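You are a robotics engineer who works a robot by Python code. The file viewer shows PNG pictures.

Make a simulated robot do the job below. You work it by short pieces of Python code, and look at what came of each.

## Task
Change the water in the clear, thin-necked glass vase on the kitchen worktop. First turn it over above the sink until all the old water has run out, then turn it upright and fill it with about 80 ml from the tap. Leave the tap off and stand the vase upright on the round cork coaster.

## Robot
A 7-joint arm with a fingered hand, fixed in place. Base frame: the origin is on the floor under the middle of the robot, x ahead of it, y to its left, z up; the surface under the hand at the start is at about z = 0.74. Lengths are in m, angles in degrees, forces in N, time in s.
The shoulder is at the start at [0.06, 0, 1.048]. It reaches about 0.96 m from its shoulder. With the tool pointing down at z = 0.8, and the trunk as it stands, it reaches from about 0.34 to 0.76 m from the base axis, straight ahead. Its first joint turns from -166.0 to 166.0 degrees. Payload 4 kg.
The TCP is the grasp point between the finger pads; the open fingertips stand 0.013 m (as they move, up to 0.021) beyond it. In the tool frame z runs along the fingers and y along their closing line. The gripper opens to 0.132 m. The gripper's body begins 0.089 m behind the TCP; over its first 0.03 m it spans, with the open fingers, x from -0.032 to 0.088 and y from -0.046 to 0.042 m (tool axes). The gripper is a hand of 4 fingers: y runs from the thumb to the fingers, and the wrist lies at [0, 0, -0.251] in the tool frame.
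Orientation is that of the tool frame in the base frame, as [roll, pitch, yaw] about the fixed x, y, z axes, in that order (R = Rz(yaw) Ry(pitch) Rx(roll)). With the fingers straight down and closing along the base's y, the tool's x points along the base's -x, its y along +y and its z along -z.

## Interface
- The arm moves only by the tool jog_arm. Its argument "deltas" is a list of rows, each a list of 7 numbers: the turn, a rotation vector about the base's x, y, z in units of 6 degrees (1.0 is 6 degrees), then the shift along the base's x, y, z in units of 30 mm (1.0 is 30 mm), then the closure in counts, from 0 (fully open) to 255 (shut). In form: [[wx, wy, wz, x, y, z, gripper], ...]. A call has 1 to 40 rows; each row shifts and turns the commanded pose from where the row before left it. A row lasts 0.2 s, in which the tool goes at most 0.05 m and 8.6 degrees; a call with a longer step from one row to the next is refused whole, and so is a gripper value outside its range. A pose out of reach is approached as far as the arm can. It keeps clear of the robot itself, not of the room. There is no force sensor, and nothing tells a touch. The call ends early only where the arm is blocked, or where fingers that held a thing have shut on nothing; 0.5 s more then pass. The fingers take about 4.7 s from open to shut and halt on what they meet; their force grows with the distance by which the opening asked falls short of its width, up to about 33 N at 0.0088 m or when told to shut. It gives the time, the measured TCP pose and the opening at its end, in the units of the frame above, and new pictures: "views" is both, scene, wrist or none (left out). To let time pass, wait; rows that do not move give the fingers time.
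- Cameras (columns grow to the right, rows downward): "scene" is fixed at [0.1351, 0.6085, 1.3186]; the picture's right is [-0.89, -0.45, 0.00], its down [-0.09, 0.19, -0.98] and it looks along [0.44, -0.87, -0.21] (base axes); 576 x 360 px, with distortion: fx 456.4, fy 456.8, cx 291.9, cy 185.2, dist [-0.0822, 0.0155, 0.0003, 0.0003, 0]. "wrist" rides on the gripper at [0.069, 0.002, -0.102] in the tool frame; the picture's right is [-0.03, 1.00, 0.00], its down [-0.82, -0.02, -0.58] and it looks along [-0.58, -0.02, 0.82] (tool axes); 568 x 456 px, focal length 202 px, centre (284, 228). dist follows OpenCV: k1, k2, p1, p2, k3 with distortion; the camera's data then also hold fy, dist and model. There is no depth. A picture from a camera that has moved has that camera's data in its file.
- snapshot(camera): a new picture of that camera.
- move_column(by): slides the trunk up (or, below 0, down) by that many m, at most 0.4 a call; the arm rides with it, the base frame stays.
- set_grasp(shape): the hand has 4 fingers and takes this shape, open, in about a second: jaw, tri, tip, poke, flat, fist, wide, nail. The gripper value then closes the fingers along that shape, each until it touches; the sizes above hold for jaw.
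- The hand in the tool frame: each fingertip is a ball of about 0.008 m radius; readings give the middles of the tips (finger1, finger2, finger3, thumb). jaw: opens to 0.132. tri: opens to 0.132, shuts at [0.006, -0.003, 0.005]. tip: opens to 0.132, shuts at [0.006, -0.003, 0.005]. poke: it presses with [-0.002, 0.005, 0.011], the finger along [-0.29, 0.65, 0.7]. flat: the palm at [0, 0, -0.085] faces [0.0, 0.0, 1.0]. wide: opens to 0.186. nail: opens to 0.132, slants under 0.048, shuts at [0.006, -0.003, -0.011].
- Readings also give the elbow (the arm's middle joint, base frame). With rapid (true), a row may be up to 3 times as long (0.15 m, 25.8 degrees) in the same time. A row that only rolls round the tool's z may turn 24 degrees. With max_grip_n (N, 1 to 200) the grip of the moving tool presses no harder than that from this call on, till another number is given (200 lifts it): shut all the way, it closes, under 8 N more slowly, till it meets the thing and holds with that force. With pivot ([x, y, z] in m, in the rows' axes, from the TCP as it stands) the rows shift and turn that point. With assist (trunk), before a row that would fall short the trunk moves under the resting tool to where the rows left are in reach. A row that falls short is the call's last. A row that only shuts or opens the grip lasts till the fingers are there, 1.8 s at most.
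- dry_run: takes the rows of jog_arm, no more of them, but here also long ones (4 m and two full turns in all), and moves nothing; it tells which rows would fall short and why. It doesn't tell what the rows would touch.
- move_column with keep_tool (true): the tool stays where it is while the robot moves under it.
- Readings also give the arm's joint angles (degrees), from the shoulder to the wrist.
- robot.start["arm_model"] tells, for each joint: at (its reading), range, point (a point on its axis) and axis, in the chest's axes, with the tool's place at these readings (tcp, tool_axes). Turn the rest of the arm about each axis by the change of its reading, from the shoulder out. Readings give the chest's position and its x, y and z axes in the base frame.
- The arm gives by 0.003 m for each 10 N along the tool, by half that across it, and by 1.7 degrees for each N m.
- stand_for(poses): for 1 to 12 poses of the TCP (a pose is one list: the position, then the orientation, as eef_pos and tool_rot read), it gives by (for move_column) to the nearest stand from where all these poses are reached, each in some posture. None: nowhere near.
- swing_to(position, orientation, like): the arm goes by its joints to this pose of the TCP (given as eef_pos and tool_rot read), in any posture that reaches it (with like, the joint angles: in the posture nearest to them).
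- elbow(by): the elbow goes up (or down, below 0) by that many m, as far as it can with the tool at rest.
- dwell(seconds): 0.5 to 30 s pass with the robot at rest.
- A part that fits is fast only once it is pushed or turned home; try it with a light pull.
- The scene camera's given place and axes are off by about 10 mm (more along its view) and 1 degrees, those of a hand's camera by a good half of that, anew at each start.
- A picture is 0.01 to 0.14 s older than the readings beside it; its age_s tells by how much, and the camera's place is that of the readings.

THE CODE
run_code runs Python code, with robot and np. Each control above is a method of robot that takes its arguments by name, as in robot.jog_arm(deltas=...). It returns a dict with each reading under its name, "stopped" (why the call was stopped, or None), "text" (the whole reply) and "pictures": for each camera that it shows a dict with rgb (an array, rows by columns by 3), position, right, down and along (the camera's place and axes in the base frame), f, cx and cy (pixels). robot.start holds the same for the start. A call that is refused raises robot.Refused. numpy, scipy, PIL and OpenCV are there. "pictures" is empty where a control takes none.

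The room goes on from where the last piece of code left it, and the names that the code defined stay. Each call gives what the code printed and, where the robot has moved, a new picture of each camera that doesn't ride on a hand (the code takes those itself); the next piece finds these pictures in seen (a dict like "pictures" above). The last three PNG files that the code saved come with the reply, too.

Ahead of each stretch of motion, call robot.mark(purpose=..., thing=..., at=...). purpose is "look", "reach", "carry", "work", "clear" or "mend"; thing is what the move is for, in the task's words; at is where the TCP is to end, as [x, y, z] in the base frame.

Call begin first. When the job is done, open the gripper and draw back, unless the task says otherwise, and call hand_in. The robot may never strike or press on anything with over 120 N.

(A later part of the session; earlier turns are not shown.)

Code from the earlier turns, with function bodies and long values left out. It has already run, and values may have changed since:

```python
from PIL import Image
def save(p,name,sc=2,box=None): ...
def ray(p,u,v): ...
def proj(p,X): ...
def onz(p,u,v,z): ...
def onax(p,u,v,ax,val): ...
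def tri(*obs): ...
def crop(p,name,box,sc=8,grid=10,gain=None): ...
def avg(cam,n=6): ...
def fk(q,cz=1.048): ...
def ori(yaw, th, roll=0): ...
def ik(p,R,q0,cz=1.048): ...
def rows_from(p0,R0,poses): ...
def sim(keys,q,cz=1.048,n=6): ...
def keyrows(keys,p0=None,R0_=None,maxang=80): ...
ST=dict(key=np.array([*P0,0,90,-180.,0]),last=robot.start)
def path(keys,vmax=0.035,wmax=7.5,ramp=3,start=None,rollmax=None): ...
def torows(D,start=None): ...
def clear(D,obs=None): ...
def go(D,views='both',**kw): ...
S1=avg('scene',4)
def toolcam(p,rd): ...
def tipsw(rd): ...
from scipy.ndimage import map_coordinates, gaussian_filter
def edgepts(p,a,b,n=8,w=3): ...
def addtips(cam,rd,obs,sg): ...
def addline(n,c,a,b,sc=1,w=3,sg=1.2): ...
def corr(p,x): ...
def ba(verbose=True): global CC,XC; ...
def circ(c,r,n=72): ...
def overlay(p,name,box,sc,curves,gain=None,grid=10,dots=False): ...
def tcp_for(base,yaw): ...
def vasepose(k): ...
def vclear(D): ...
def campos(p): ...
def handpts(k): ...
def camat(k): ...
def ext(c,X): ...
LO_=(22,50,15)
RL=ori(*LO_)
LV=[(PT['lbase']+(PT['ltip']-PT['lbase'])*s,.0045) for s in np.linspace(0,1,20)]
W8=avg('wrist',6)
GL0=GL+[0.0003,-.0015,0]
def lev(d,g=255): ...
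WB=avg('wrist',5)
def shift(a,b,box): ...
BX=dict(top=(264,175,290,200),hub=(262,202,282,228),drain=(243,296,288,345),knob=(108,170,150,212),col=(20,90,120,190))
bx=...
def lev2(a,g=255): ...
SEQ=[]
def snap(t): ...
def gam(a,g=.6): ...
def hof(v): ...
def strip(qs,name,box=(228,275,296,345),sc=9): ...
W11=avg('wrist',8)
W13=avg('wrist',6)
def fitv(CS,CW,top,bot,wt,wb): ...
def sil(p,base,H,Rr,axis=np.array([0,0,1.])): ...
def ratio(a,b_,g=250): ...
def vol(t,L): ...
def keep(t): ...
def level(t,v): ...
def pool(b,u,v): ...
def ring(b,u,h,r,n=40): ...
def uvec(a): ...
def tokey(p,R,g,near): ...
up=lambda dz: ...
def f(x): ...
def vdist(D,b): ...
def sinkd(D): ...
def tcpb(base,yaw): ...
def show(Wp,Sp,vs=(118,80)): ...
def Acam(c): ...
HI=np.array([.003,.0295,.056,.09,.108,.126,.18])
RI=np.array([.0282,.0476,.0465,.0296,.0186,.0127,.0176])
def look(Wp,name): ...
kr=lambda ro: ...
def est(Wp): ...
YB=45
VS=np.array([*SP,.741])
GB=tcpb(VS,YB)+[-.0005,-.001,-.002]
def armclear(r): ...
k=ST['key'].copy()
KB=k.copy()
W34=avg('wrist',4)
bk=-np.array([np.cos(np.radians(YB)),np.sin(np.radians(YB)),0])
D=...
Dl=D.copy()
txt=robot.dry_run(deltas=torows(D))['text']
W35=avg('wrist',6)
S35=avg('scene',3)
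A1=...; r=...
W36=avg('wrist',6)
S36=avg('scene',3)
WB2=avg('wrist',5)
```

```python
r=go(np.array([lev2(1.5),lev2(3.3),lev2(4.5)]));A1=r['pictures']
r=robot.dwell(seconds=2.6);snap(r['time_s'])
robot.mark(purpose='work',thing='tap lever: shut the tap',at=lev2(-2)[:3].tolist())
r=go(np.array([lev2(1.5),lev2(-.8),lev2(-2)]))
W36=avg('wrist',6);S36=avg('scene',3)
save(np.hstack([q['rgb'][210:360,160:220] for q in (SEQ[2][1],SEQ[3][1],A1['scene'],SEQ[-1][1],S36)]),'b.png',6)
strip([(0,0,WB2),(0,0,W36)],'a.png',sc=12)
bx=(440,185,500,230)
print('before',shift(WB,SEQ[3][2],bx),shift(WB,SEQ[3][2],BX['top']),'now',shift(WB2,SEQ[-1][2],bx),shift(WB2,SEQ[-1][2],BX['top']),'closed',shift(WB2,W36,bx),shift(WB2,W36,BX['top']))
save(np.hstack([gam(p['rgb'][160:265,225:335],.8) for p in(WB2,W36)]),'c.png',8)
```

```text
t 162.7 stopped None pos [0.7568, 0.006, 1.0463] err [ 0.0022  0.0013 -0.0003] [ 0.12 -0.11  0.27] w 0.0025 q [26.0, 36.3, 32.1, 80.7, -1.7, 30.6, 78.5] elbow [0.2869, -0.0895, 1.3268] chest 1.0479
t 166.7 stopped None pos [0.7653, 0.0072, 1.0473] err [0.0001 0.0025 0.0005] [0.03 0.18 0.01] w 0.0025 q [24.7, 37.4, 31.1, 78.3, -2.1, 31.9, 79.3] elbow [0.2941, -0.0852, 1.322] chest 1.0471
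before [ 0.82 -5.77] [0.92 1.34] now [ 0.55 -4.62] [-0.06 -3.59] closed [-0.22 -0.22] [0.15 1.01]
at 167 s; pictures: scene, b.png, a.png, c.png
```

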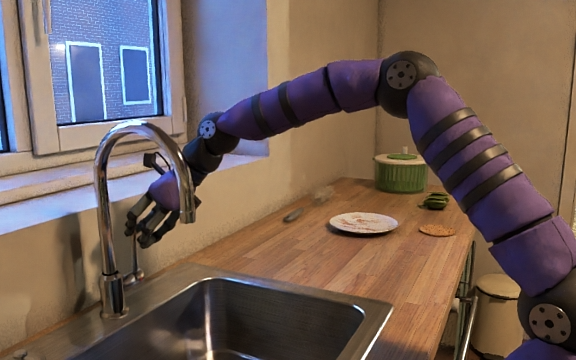

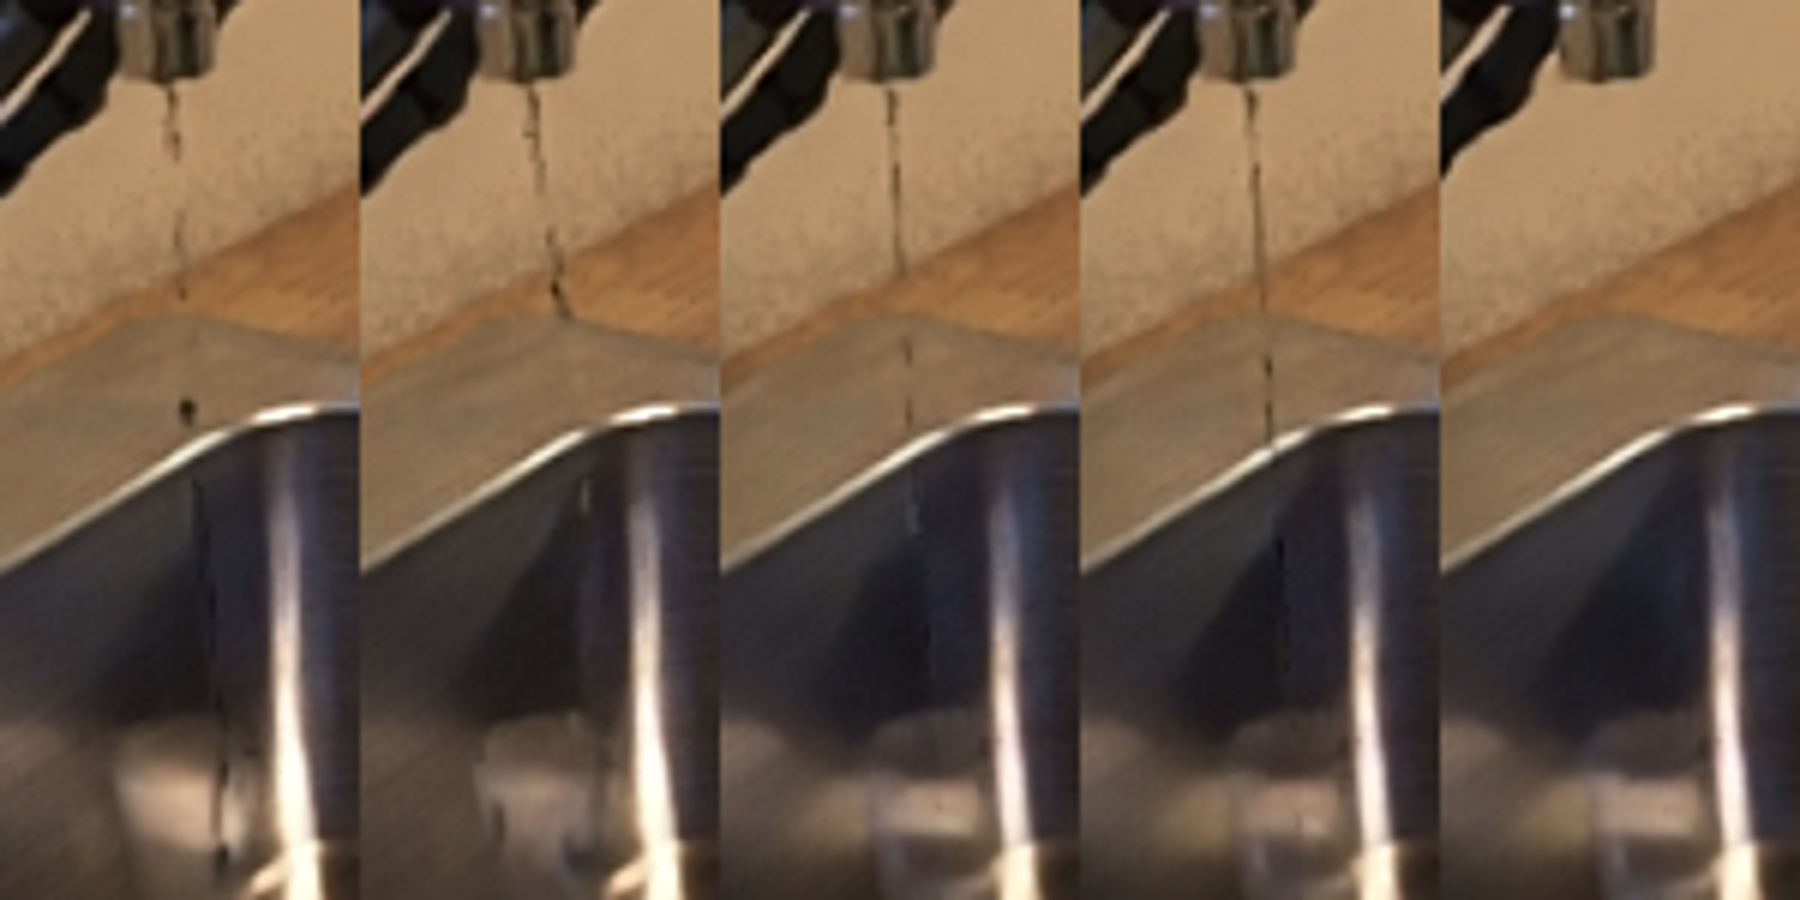

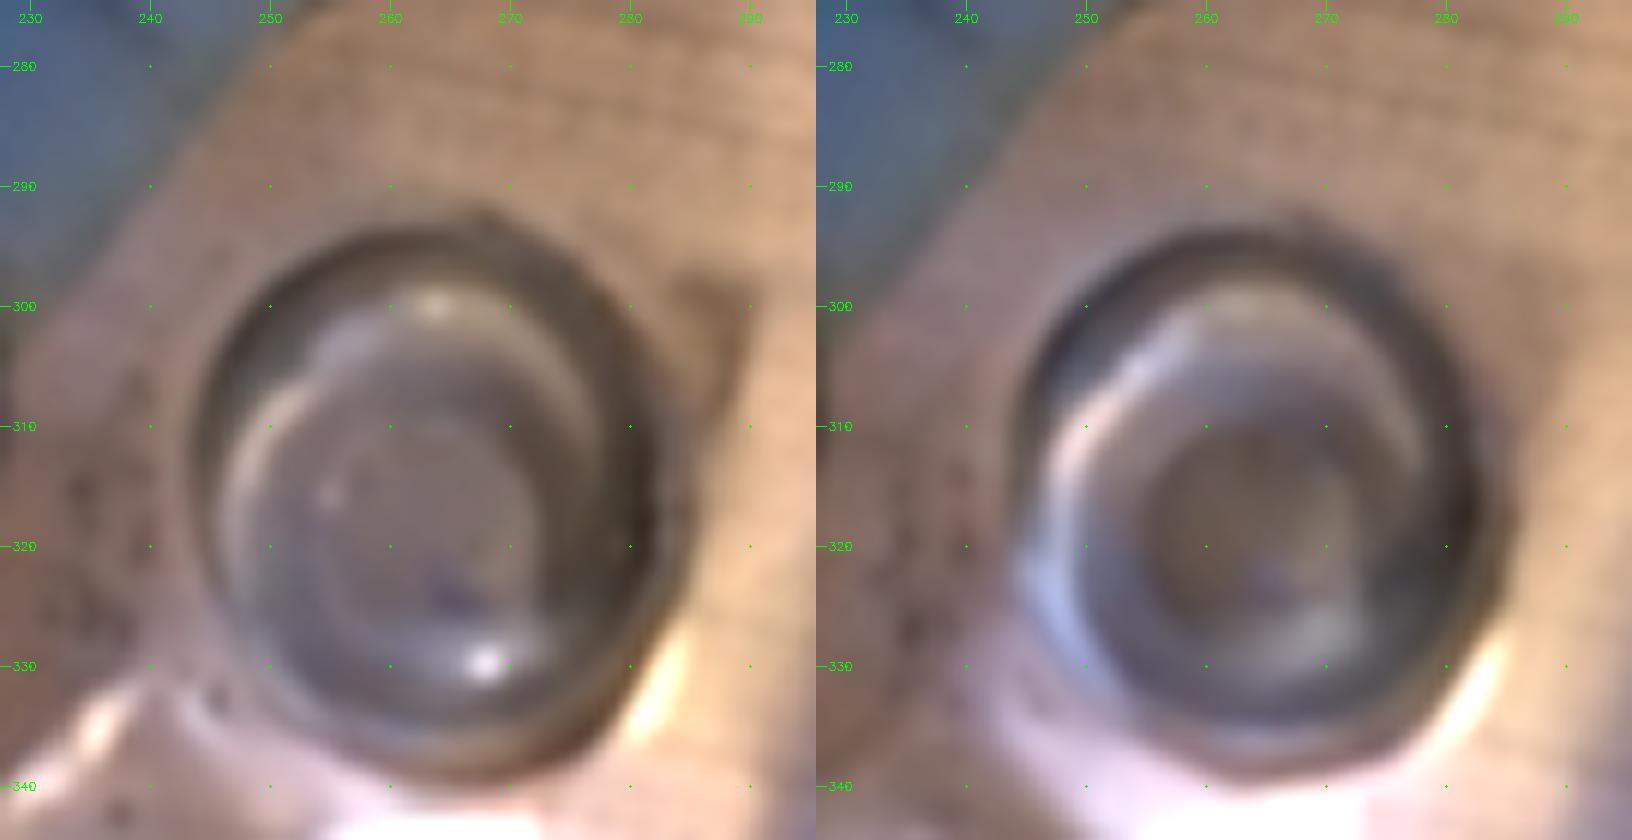

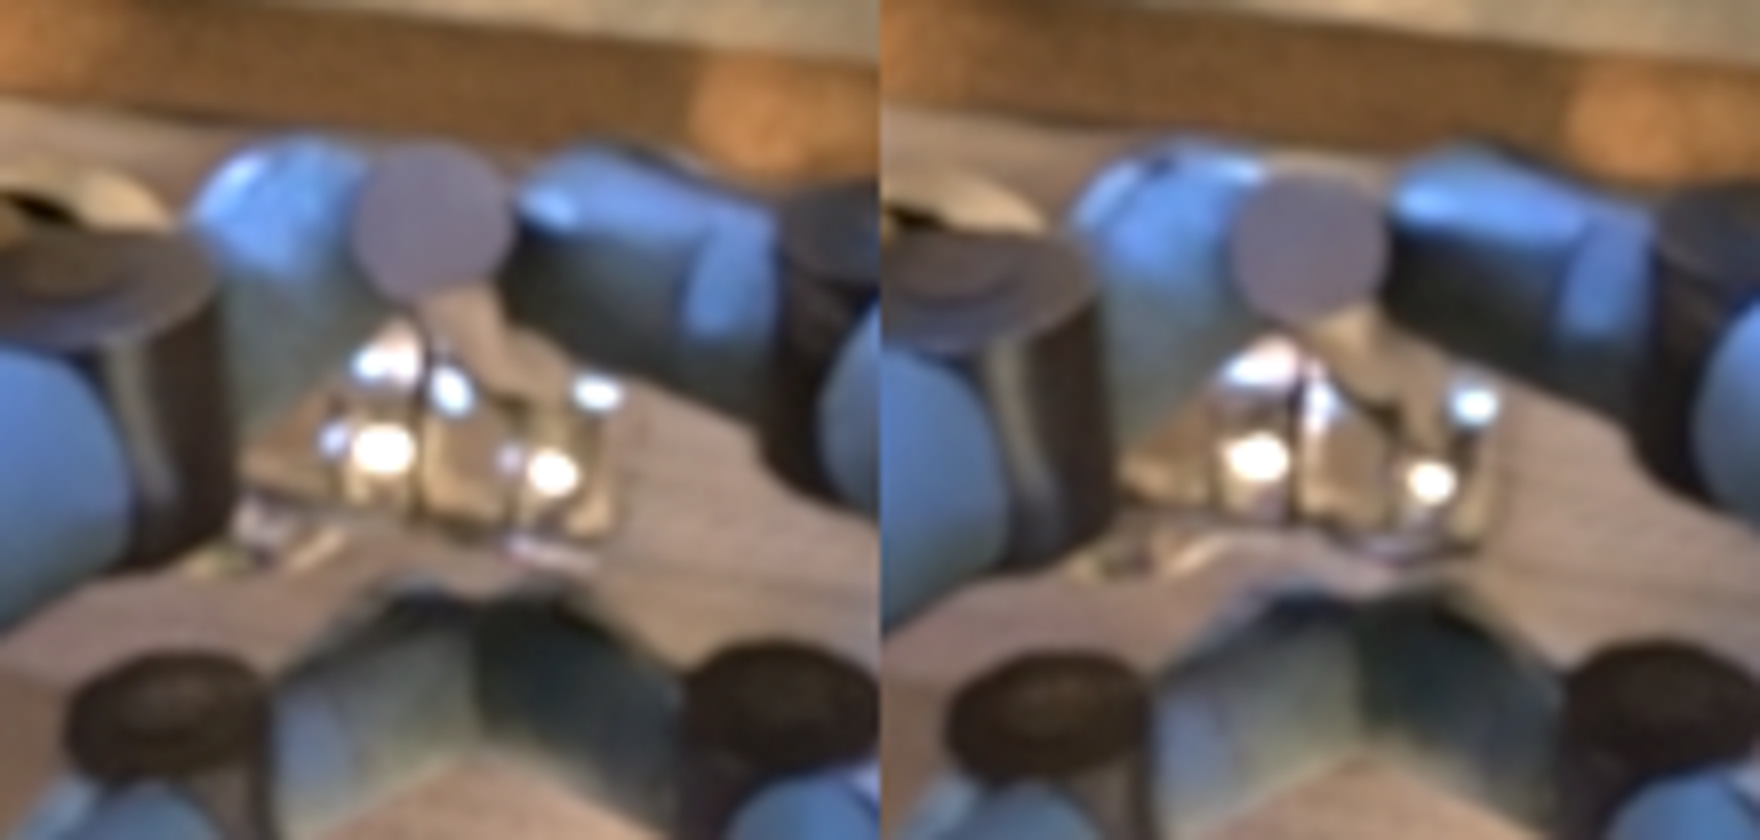

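```python
def levtop(p):
    im=gaussian_filter(p['rgb'].astype(float),(.6,.6,0));a=np.linspace(0,2*np.pi,48,endpoint=False);U,Vv=np.meshgrid(np.arange(271,284,.25),np.arange(178,196,.25))
    def sm(rad): return np.stack([map_coordinates(im[...,k],[Vv[...,None]+rad*np.sin(a),U[...,None]+rad*np.cos(a)],order=1) for k in range(3)],-1)
    i=sm(8.3);o=sm(11.2);sc=np.sqrt(np.linalg.norm(i-o,axis=-1)).mean(-1)-1.5*np.sqrt(np.linalg.norm(i-np.median(i,2,keepdims=True),axis=-1)).mean(-1);j=sc.argmax();return U.flat[j],Vv.flat[j]
def deck(p):
    a=p['rgb'].astype(float);o=[]
    for u0 in range(400,460,10):
        pr=(a[165:215,u0:u0+10,0]-a[165:215,u0:u0+10,2]).mean(1)/a[165:215,u0:u0+10,0].mean(1);g=np.clip(-np.diff(gaussian_filter(pr,.8)),0,None);j=g.argmax();w=g[max(j-2,0):j+3];o.append(165.5+(np.arange(max(j-2,0),max(j-2,0)+len(w))*w).sum()/w.sum())
    return np.mean(o)
def lang(p,ref):
    return np.degrees(((levtop(p)[1]-ref[0])*.1/202.4-(deck(p)-ref[1])*.257/202.4)/.106)
ref1=(levtop(WB)[1],deck(WB));ref2=(levtop(WB2)[1],deck(WB2));print(ref1,ref2,lang(WB2,ref1))
import time;t0=time.time()
for q in SEQ: print(round(q[0],1),levtop(q[2]),round(deck(q[2]),2),round(lang(q[2],ref1),2))
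print('A1',lang(A1['wrist'],ref1),'W11',lang(W11,ref1),'W13',lang(W13,ref1),'W36',lang(W36,ref1),'W8',lang(W8,ref1),(time.time()-t0)/(2*len(SEQ)+5))
```

```text
(np.float64(186.75), np.float64(193.65695997690443)) (np.float64(186.75), np.float64(194.7301557315317)) -0.736577296228076
45.4 (np.float64(275.5), np.float64(188.5)) 190.41 2.69
49.9 (np.float64(276.0), np.float64(188.25)) 188.14 4.18
51.1 (np.float64(275.75), np.float64(187.5)) 188.06 4.04
55.5 (np.float64(277.0), np.float64(188.25)) 187.94 4.32
55.8 (np.float64(276.0), np.float64(189.0)) 187.92 4.54
59.4 (np.float64(275.75), np.float64(188.5)) 187.81 4.48
59.7 (np.float64(276.0), np.float64(188.5)) 187.72 4.54
64.3 (np.float64(275.25), np.float64(190.5)) 184.14 7.53
65.2 (np.float64(275.75), np.float64(190.5)) 184.07 7.58
69.2 (np.float64(275.75), np.float64(190.5)) 183.82 7.75
69.8 (np.float64(275.75), np.float64(190.75)) 183.77 7.85
70.7 (np.float64(275.75), np.float64(191.0)) 183.7 7.97
165.4 (np.float64(277.75), np.float64(188.25)) 190.03 2.89
A1 2.7105988432585915 W11 0.8060388090037064 W13 -2.6177580828655787 W36 0.46886454041908354 W8 -2.507893679712794 0.04953328255684145
at 167 s; pictures: none, as the robot has not moved
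```

```python
robot.mark(purpose='work',thing='tap lever: add the last few ml',at=lev2(5)[:3].tolist())
r=go(np.array([lev2(1),lev2(3.5),lev2(5)]));A2=r['pictures']
try: a=lang(A2['wrist'],ref2)
except Exception: a=4.6
a=float(np.clip(a,3.6,6));Q=2.2*(a/4.4)**3;T=float(np.clip(7.5/Q-1.3,.5,4));print(a,Q,T)
r=robot.dwell(seconds=T);snap(r['time_s'])
robot.mark(purpose='work',thing='tap lever: shut the tap',at=lev2(-2)[:3].tolist())
r=go(np.array([lev2(1.8),lev2(-.8),lev2(-2.2)]))
W37=avg('wrist',8);S37=avg('scene',3);print(lang(SEQ[-1][2],ref2),lang(W37,ref2))
save(np.hstack([q['rgb'][210:360,160:220] for q in (SEQ[2][1],SEQ[3][1],A2['scene'],SEQ[-1][1],S37)]),'b.png',6)
strip([(0,0,WB2),(0,0,W37)],'a.png',sc=12)
save(np.hstack([gam(p['rgb'][160:265,225:335],.8) for p in(WB2,W37)]),'c.png',8)
```

```text
t 167.6 stopped None pos [0.7561, 0.0056, 1.0471] err [0.0023 0.0009 0.0006] [ 0.04 -0.12  0.01] w 0.0024 q [25.6, 36.0, 31.5, 80.9, -1.6, 30.4, 78.9] elbow [0.2878, -0.0864, 1.327] chest 1.0476
4.787610343229457 2.8341383128597526 1.3463069801389531
t 170.2 stopped None pos [0.7648, 0.0058, 1.0473] err [-0.0007  0.0011  0.0005] [-0.05  0.18 -0.15] w 0.0024 q [24.5, 37.4, 30.8, 78.2, -1.9, 31.9, 79.2] elbow [0.2936, -0.0842, 1.3231] chest 1.0475
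4.810967349711827 0.9306998473646232
at 170 s; pictures: scene, b.png, a.png, c.png
```

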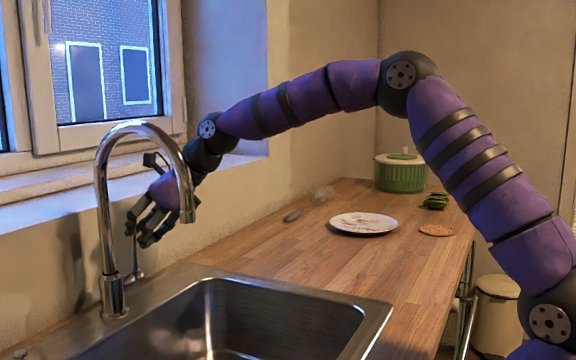

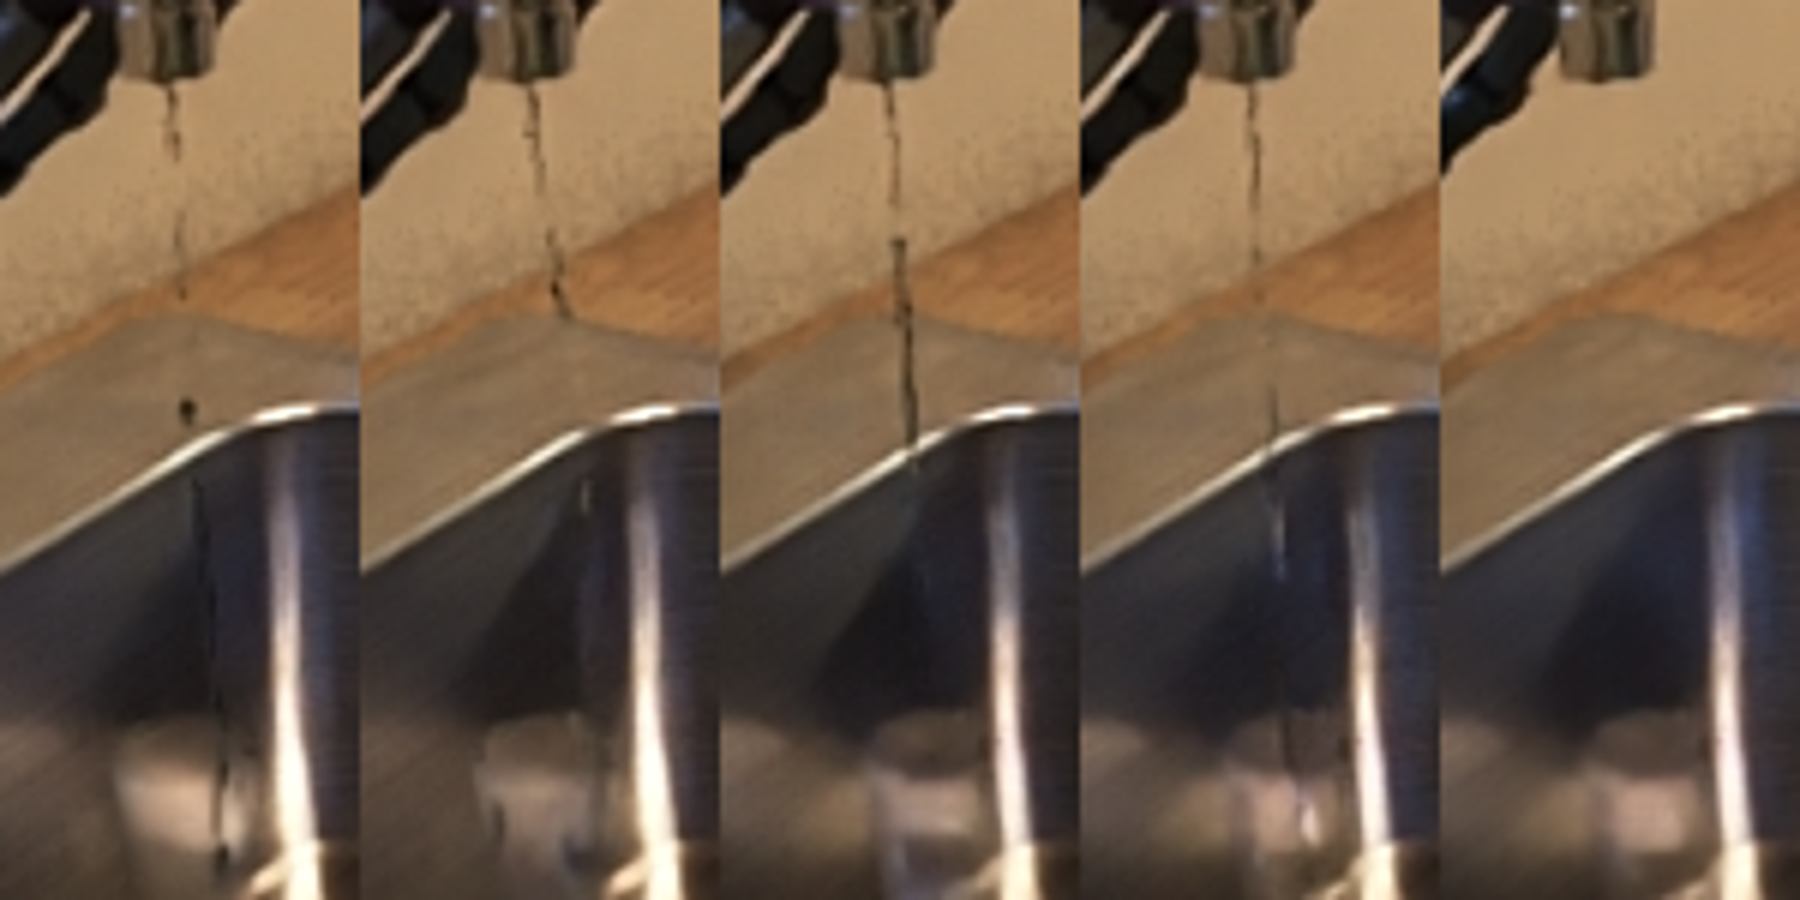

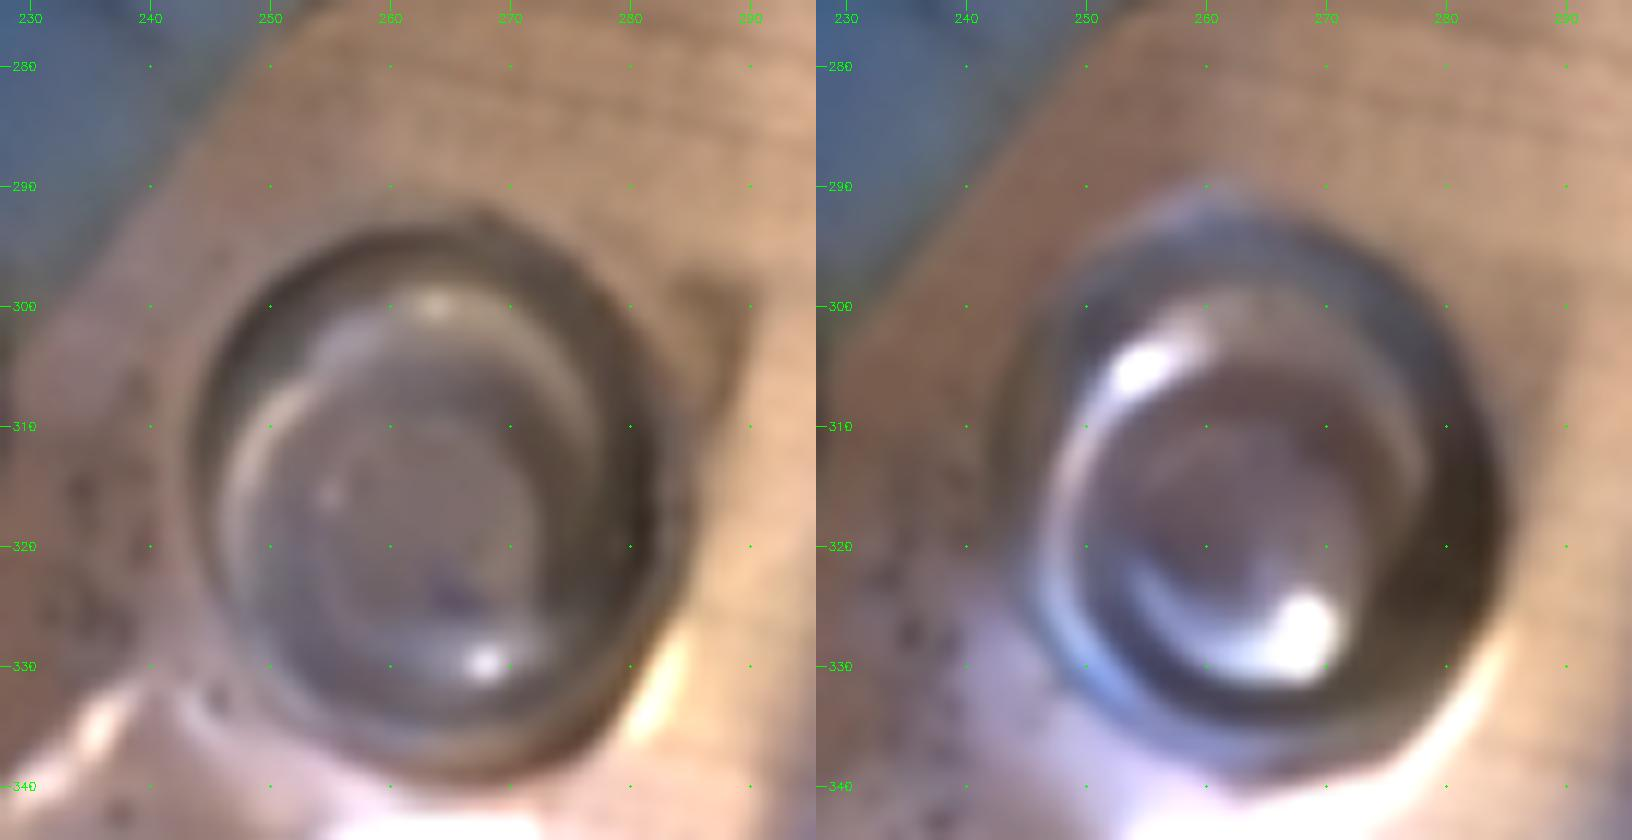

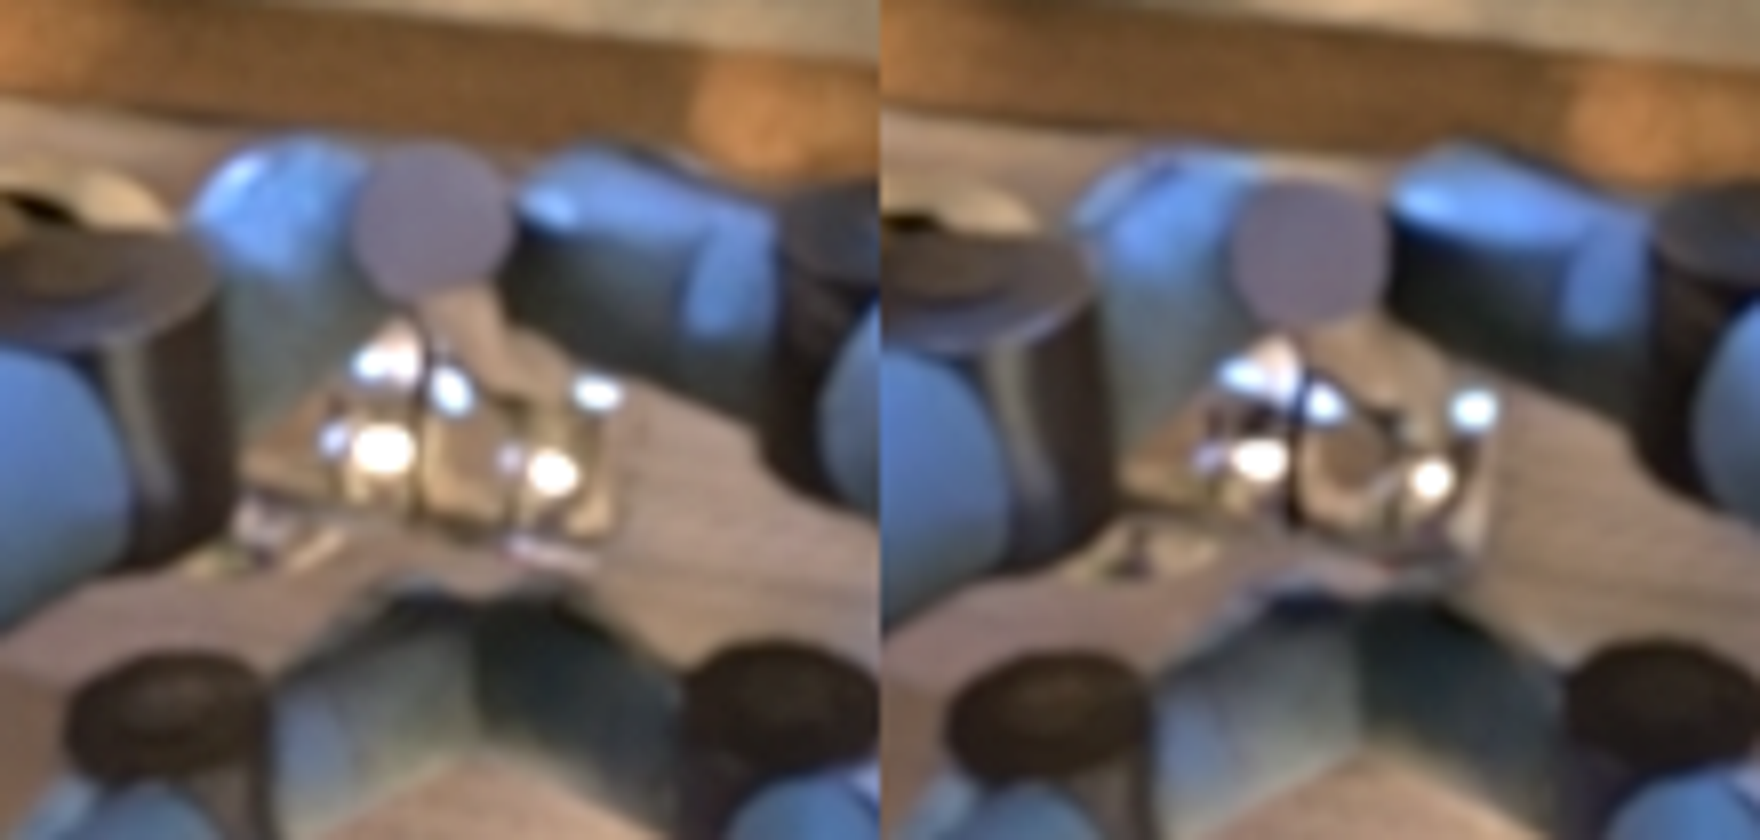

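```python
r=go(np.array([lev2(-2.9),lev2(-2.9,180)]))
W38=avg('wrist',6);S38=avg('scene',3)
save(np.hstack([gam(p['rgb'][160:265,225:335],.8) for p in(W35,W38)]),'c.png',8)
print(levtop(W8),levtop(W35),levtop(W38),shift(W35,W38,(250,198,276,226)),shift(W35,W38,(225,152,300,172)),r['fingertips'])
crop(S38,'s.png',(100,190,230,360),6)
```

```text
t 171.6 stopped None pos [0.768, 0.0049, 1.0484] err [0.0013 0.0002 0.0017] [ 0.03  0.08 -0.19] w 0.0373 q [24.3, 37.7, 30.7, 77.6, -2.0, 32.0, 79.2] elbow [0.2962, -0.0849, 1.3185] chest 1.0476
(np.float64(280.5), np.float64(185.5)) (np.float64(277.5), np.float64(186.5)) (np.float64(271.0), np.float64(190.5)) [-1.98  5.11] [-2.49  3.06] [[0.0176, 0.027, 0.0059], [-0.0181, 0.0255, 0.0055], [-0.0173, -0.0266, 0.0057], [0.0179, -0.0269, 0.0053]]
at 172 s; pictures: scene, c.png, s.png
```

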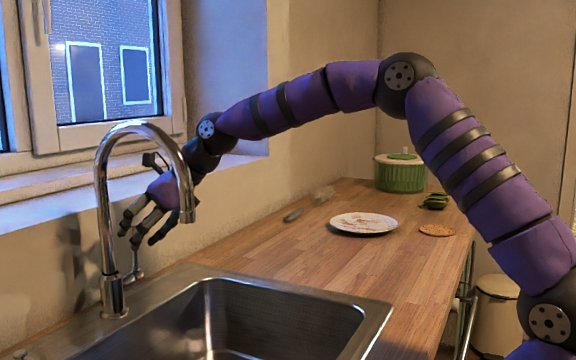

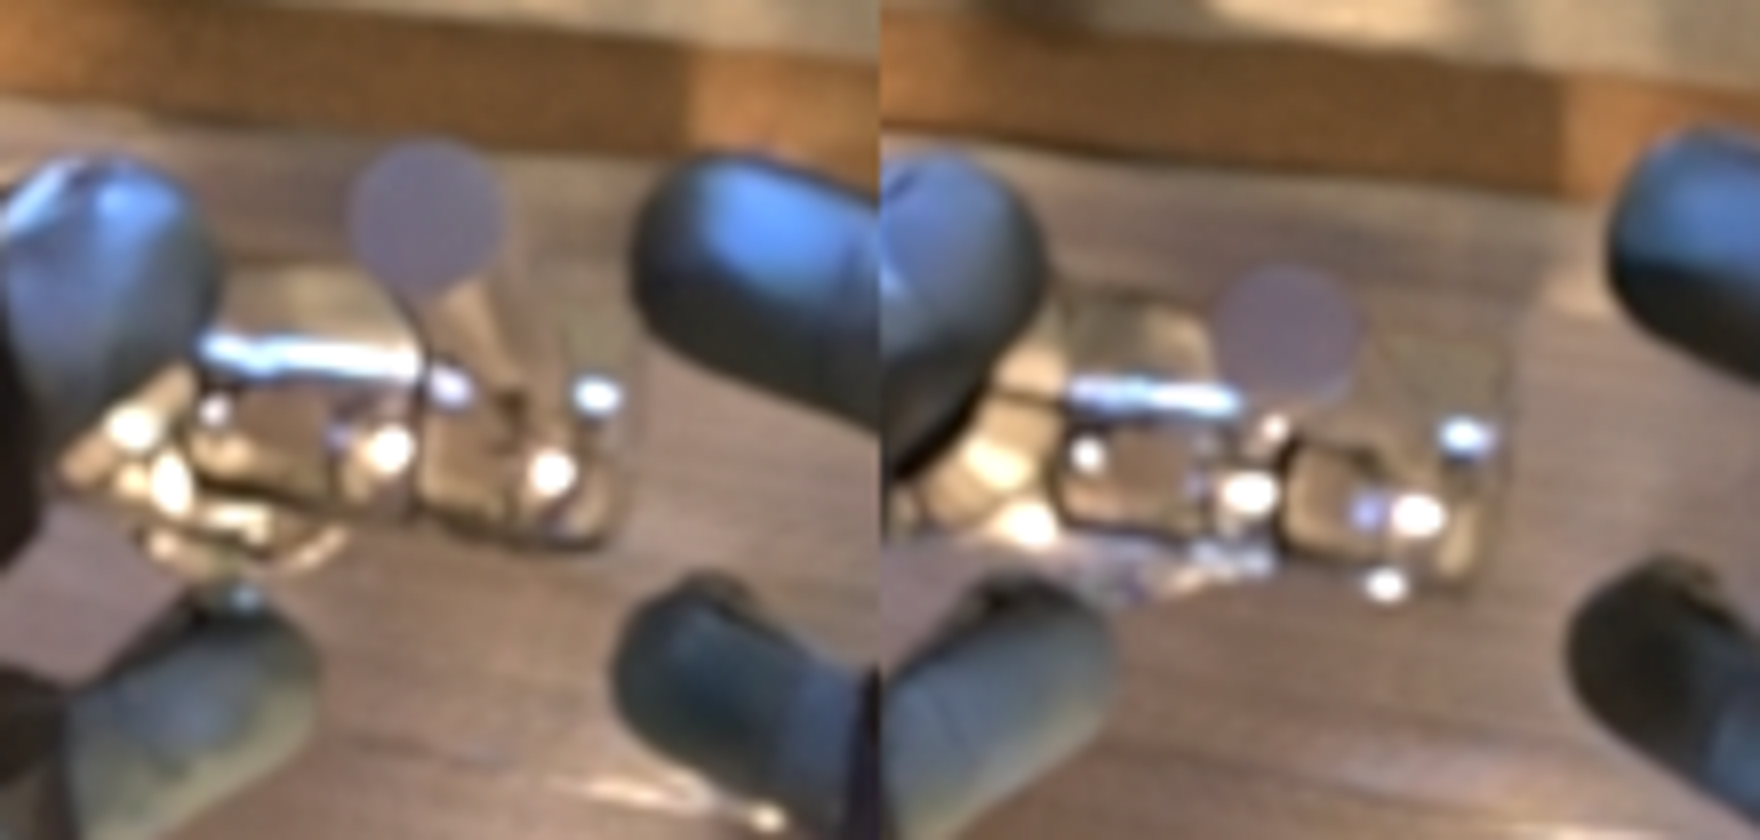

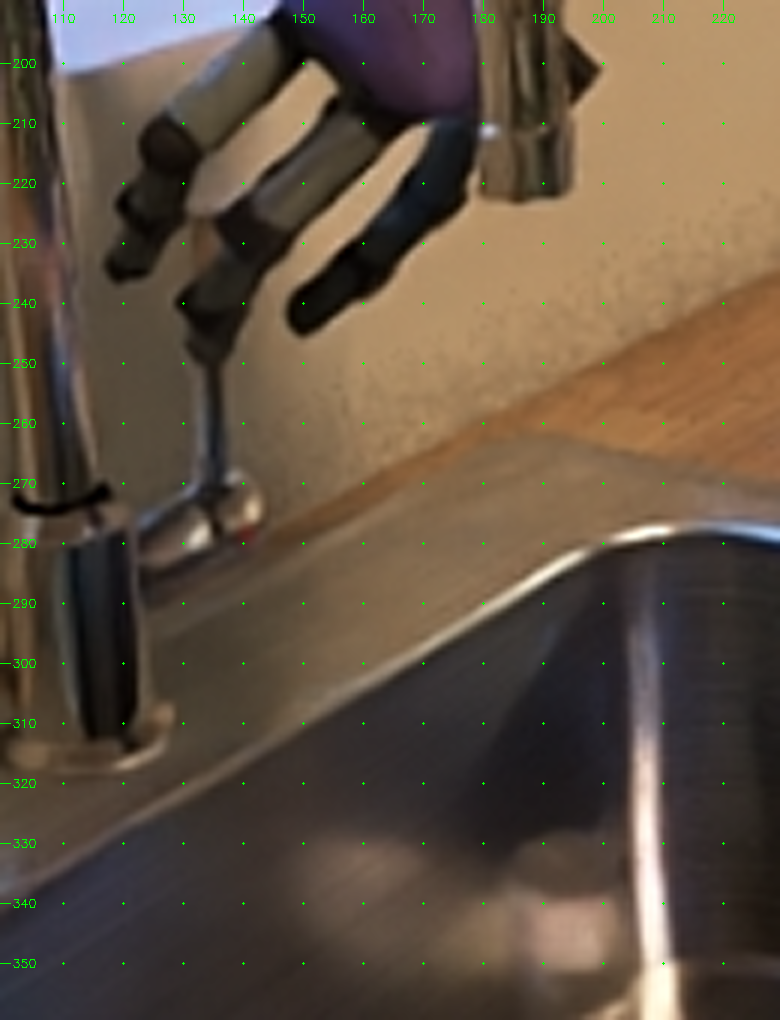

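```python
robot.mark(purpose='mend',thing='tap lever: press fully shut',at=lev2(-1.3)[:3].tolist())
r=go(np.array([lev2(-.8,190),lev2(1.1,200),lev2(1.1,255)]),max_grip_n=10);Wa=r['pictures']['wrist']
r=go(np.array([lev2(-.2),lev2(-1.4),lev2(-1.4),lev2(-.8),lev2(-.8,180)]))
W39=avg('wrist',6);S39=avg('scene',3)
save(np.hstack([gam(p['rgb'][160:245,235:320],.8) for p in(W35,Wa,W39)]),'c.png',7)
print(levtop(W35),levtop(W39),shift(W35,W39,(250,198,276,226)),shift(W35,W39,(225,152,300,172)))
```

```text
t 174.2 stopped None pos [0.7627, 0.0051, 1.047] err [0.0025 0.0004 0.0002] [-0.05  0.08 -0.25] w 0.0049 q [24.9, 36.8, 30.9, 79.2, -1.6, 31.3, 79.0] elbow [0.2925, -0.0865, 1.325] chest 1.0478
t 176.4 stopped None pos [0.7648, 0.0056, 1.0481] err [0.0015 0.0009 0.0012] [ 0.03  0.08 -0.19] w 0.0384 q [24.6, 37.2, 30.8, 78.5, -1.7, 31.6, 79.0] elbow [0.2927, -0.0871, 1.3238] chest 1.0479
(np.float64(277.5), np.float64(186.5)) (np.float64(275.5), np.float64(195.75)) [-1.46  2.1 ] [-1.46  1.25]
at 176 s; pictures: scene, c.png
```

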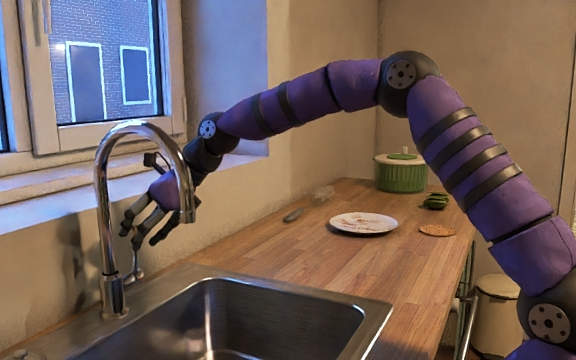

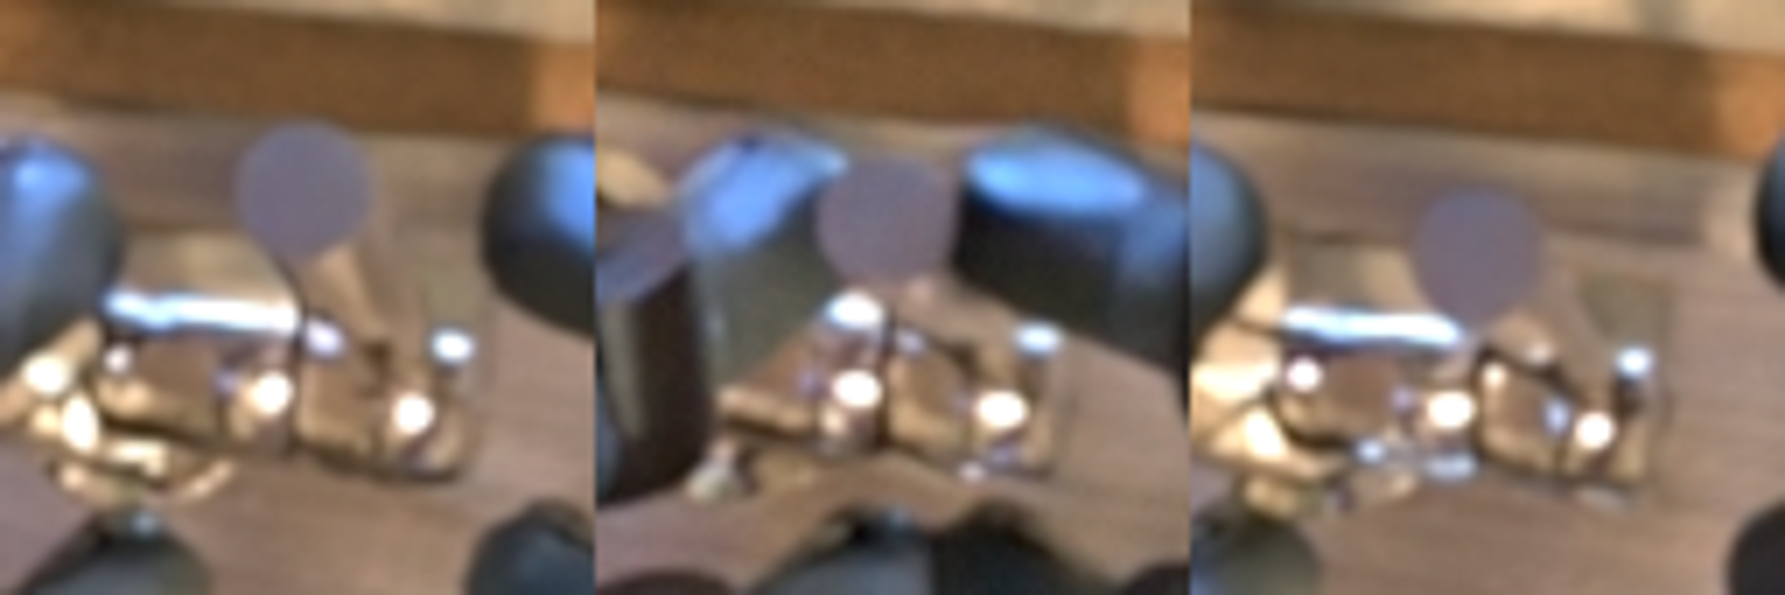

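```python
hd=np.array([1,.12,0])
kp=lambda d,g:np.array([*(GL0+hd*d+[0,-.0005,0]),*LO_,g])
robot.mark(purpose='mend',thing='tap lever: press fully shut',at=kp(-.009,255)[:3].tolist())
r=go(np.array([kp(-.008,190),kp(-.019,200),kp(-.019,255)]));Wa=r['pictures']['wrist'];print(r['fingertips'])
r=go(np.array([kp(-.015,255),kp(-.012,255),kp(-.0095,255)]))
W40=avg('wrist',5);print(r['fingertips'])
ims=[]
for p in(W35,Wa,W40):
    crop(gam(p['rgb'],.8),'/tmp/1.bmp',(235,135,325,240),7);ims.append(np.array(Image.open('/tmp/1.bmp')))
Image.fromarray(np.hstack(ims)).save('c.png')
```

```text
t 178.8 stopped None pos [0.7448, 0.0028, 1.0467] err [ 0.0019  0.0008 -0.0002] [ 0.03  0.08 -0.19] w 0.0 q [27.1, 34.3, 32.1, 84.0, -0.2, 29.4, 77.8] elbow [0.2804, -0.0926, 1.3366] chest 1.0479
[[0.0178, 0.0057, 0.0065], [-0.0182, 0.0071, 0.004], [-0.018, -0.0063, 0.0052], [0.0178, -0.0059, 0.0057]]
t 179.9 stopped None pos [0.7524, 0.0031, 1.0483] err [-0.      0.      0.0014] [ 0.04 -0.02 -0.29] w 0.0 q [25.9, 35.3, 31.2, 81.8, -0.6, 30.3, 78.3] elbow [0.2854, -0.0883, 1.3308] chest 1.0475
[[0.0186, 0.0071, 0.0057], [-0.0182, 0.0071, 0.004], [-0.018, -0.0057, 0.0041], [0.0178, -0.0051, 0.0049]]
at 180 s; pictures: scene, c.png
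```

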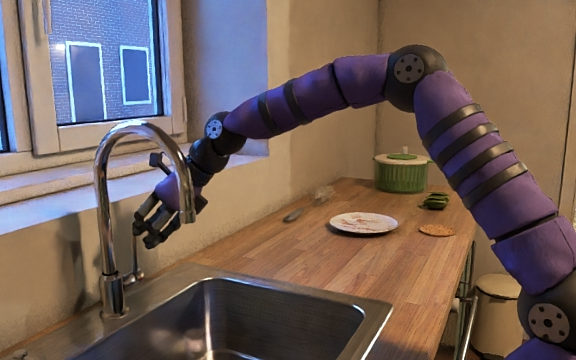

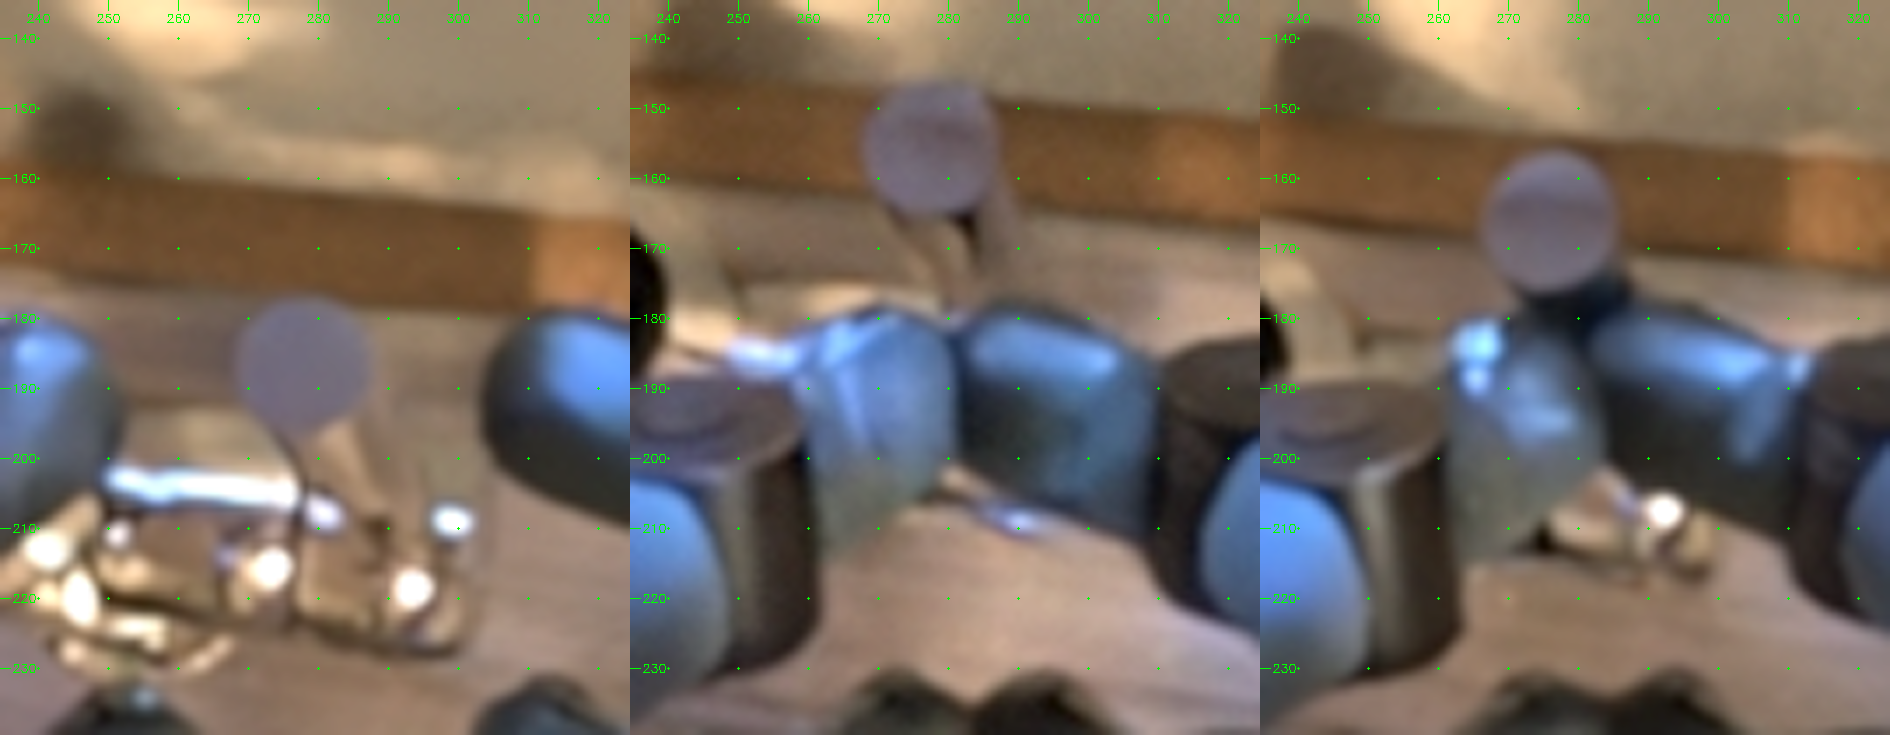

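```python
D=path([[*(GL0-RL[:,2]*.05+[-.012,0,-.014]),*LO_,0],[.59,-.015,.99,34,40,5,0],[*(GB+bk*.045+[0,0,.10]),43,34,0,0],[*(GB+bk*.016+[0,0,.033]),YB,32,0,0],KB],vmax=.019,wmax=6,ramp=4)
D=np.vstack([kp(-.0088,255),D])
D[:,6]=np.clip(255-(np.arange(len(D))-1)*10.8,0,255)
Dl=D.copy();Dl[2:,6]=D[:-2,6]
print(len(D),D[:,6]);print(clear(D));print(vdist(Dl,VS));print(clear(D,LV));print(sinkd(D));txt=robot.dry_run(deltas=torows(D))['text'];print(txt[:80])
if txt.startswith('every') and min(clear(D).min(),vdist(Dl,VS).min())>.009 and D[-1,6]==0:
    robot.mark(purpose='reach',thing='glass vase',at=KB[:3].tolist())
    r=go(D);print(armclear(r))
    W41=avg('wrist',6);S41=avg('scene',6);C41=corr(W41,XC);print(campos(W41))
    cv=[(circ(VS+[0,0,level(.01,80)],np.interp(level(.01,80),HI,RI),50),(0,255,255)),(circ(VS+[0,0,.003],.0282,40),(255,0,255))]
    overlay(C41,'b.png',(200,160,370,320),6,cv,gain=2)
    save(np.hstack([p['rgb'][205:300,110:205] for p in(S1,S41)]),'a.png',9);print(shift(S1,S41,(126,219,141,245)))
```

```text
29 [255.  255.  244.2 233.4 222.6 211.8 201.  190.2 179.4 168.6 157.8 147.  136.2 125.4 114.6 103.8  93.   82.2  71.4  60.6  49.8  39.   28.2  17.4
   6.6   0.    0.    0.    0. ]
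[0.031 0.034 0.037 0.043 0.053 0.058 0.046 0.041 0.039 0.035 0.04  0.051 0.067 0.081 0.084 0.086 0.089 0.093 0.099 0.108 0.119 0.13  0.142 0.15
 0.15  0.152 0.154 0.156 0.157]
[0.171 0.171 0.173 0.175 0.175 0.165 0.152 0.138 0.125 0.111 0.098 0.085 0.073 0.063 0.052 0.043 0.035 0.026 0.025 0.031 0.038 0.038 0.028 0.02
 0.014 0.014 0.013 0.012 0.01 ]
[-0.002  0.001  0.006  0.014  0.027  0.045  0.062  0.078  0.092  0.106  0.119  0.131  0.142  0.151  0.157  0.16   0.163  0.166  0.17   0.174  0.179
  0.182  0.185  0.188  0.194  0.2    0.206  0.209  0.211]
[0.111 0.113 0.118 0.125 0.132 0.133 0.131 0.129 0.126 0.125 0.123 0.123 0.115 0.104 0.095 0.089 0.087 0.089 0.085 0.082 0.072 0.056 0.043 0.035
 0.03  0.029 0.026 0.019 0.016]
every row is in reach
fingertips at the last pose, as now bent (base frame): [[0
t 186.2 stopped None pos [0.5874, 0.0715, 0.7824] err [ 0.001   0.0013 -0.0002] [-0.03  0.25  0.05] w 0.1312 q [58.9, 77.4, 56.5, 121.7, -14.4, -13.6, 16.6] elbow [0.2753, -0.2994, 1.1088] chest 1.0488
0.05864325862704277
[0.0004 0.0002 0.0009]
[-0.03  0.14]
at 186 s; pictures: scene, b.png, a.png
```

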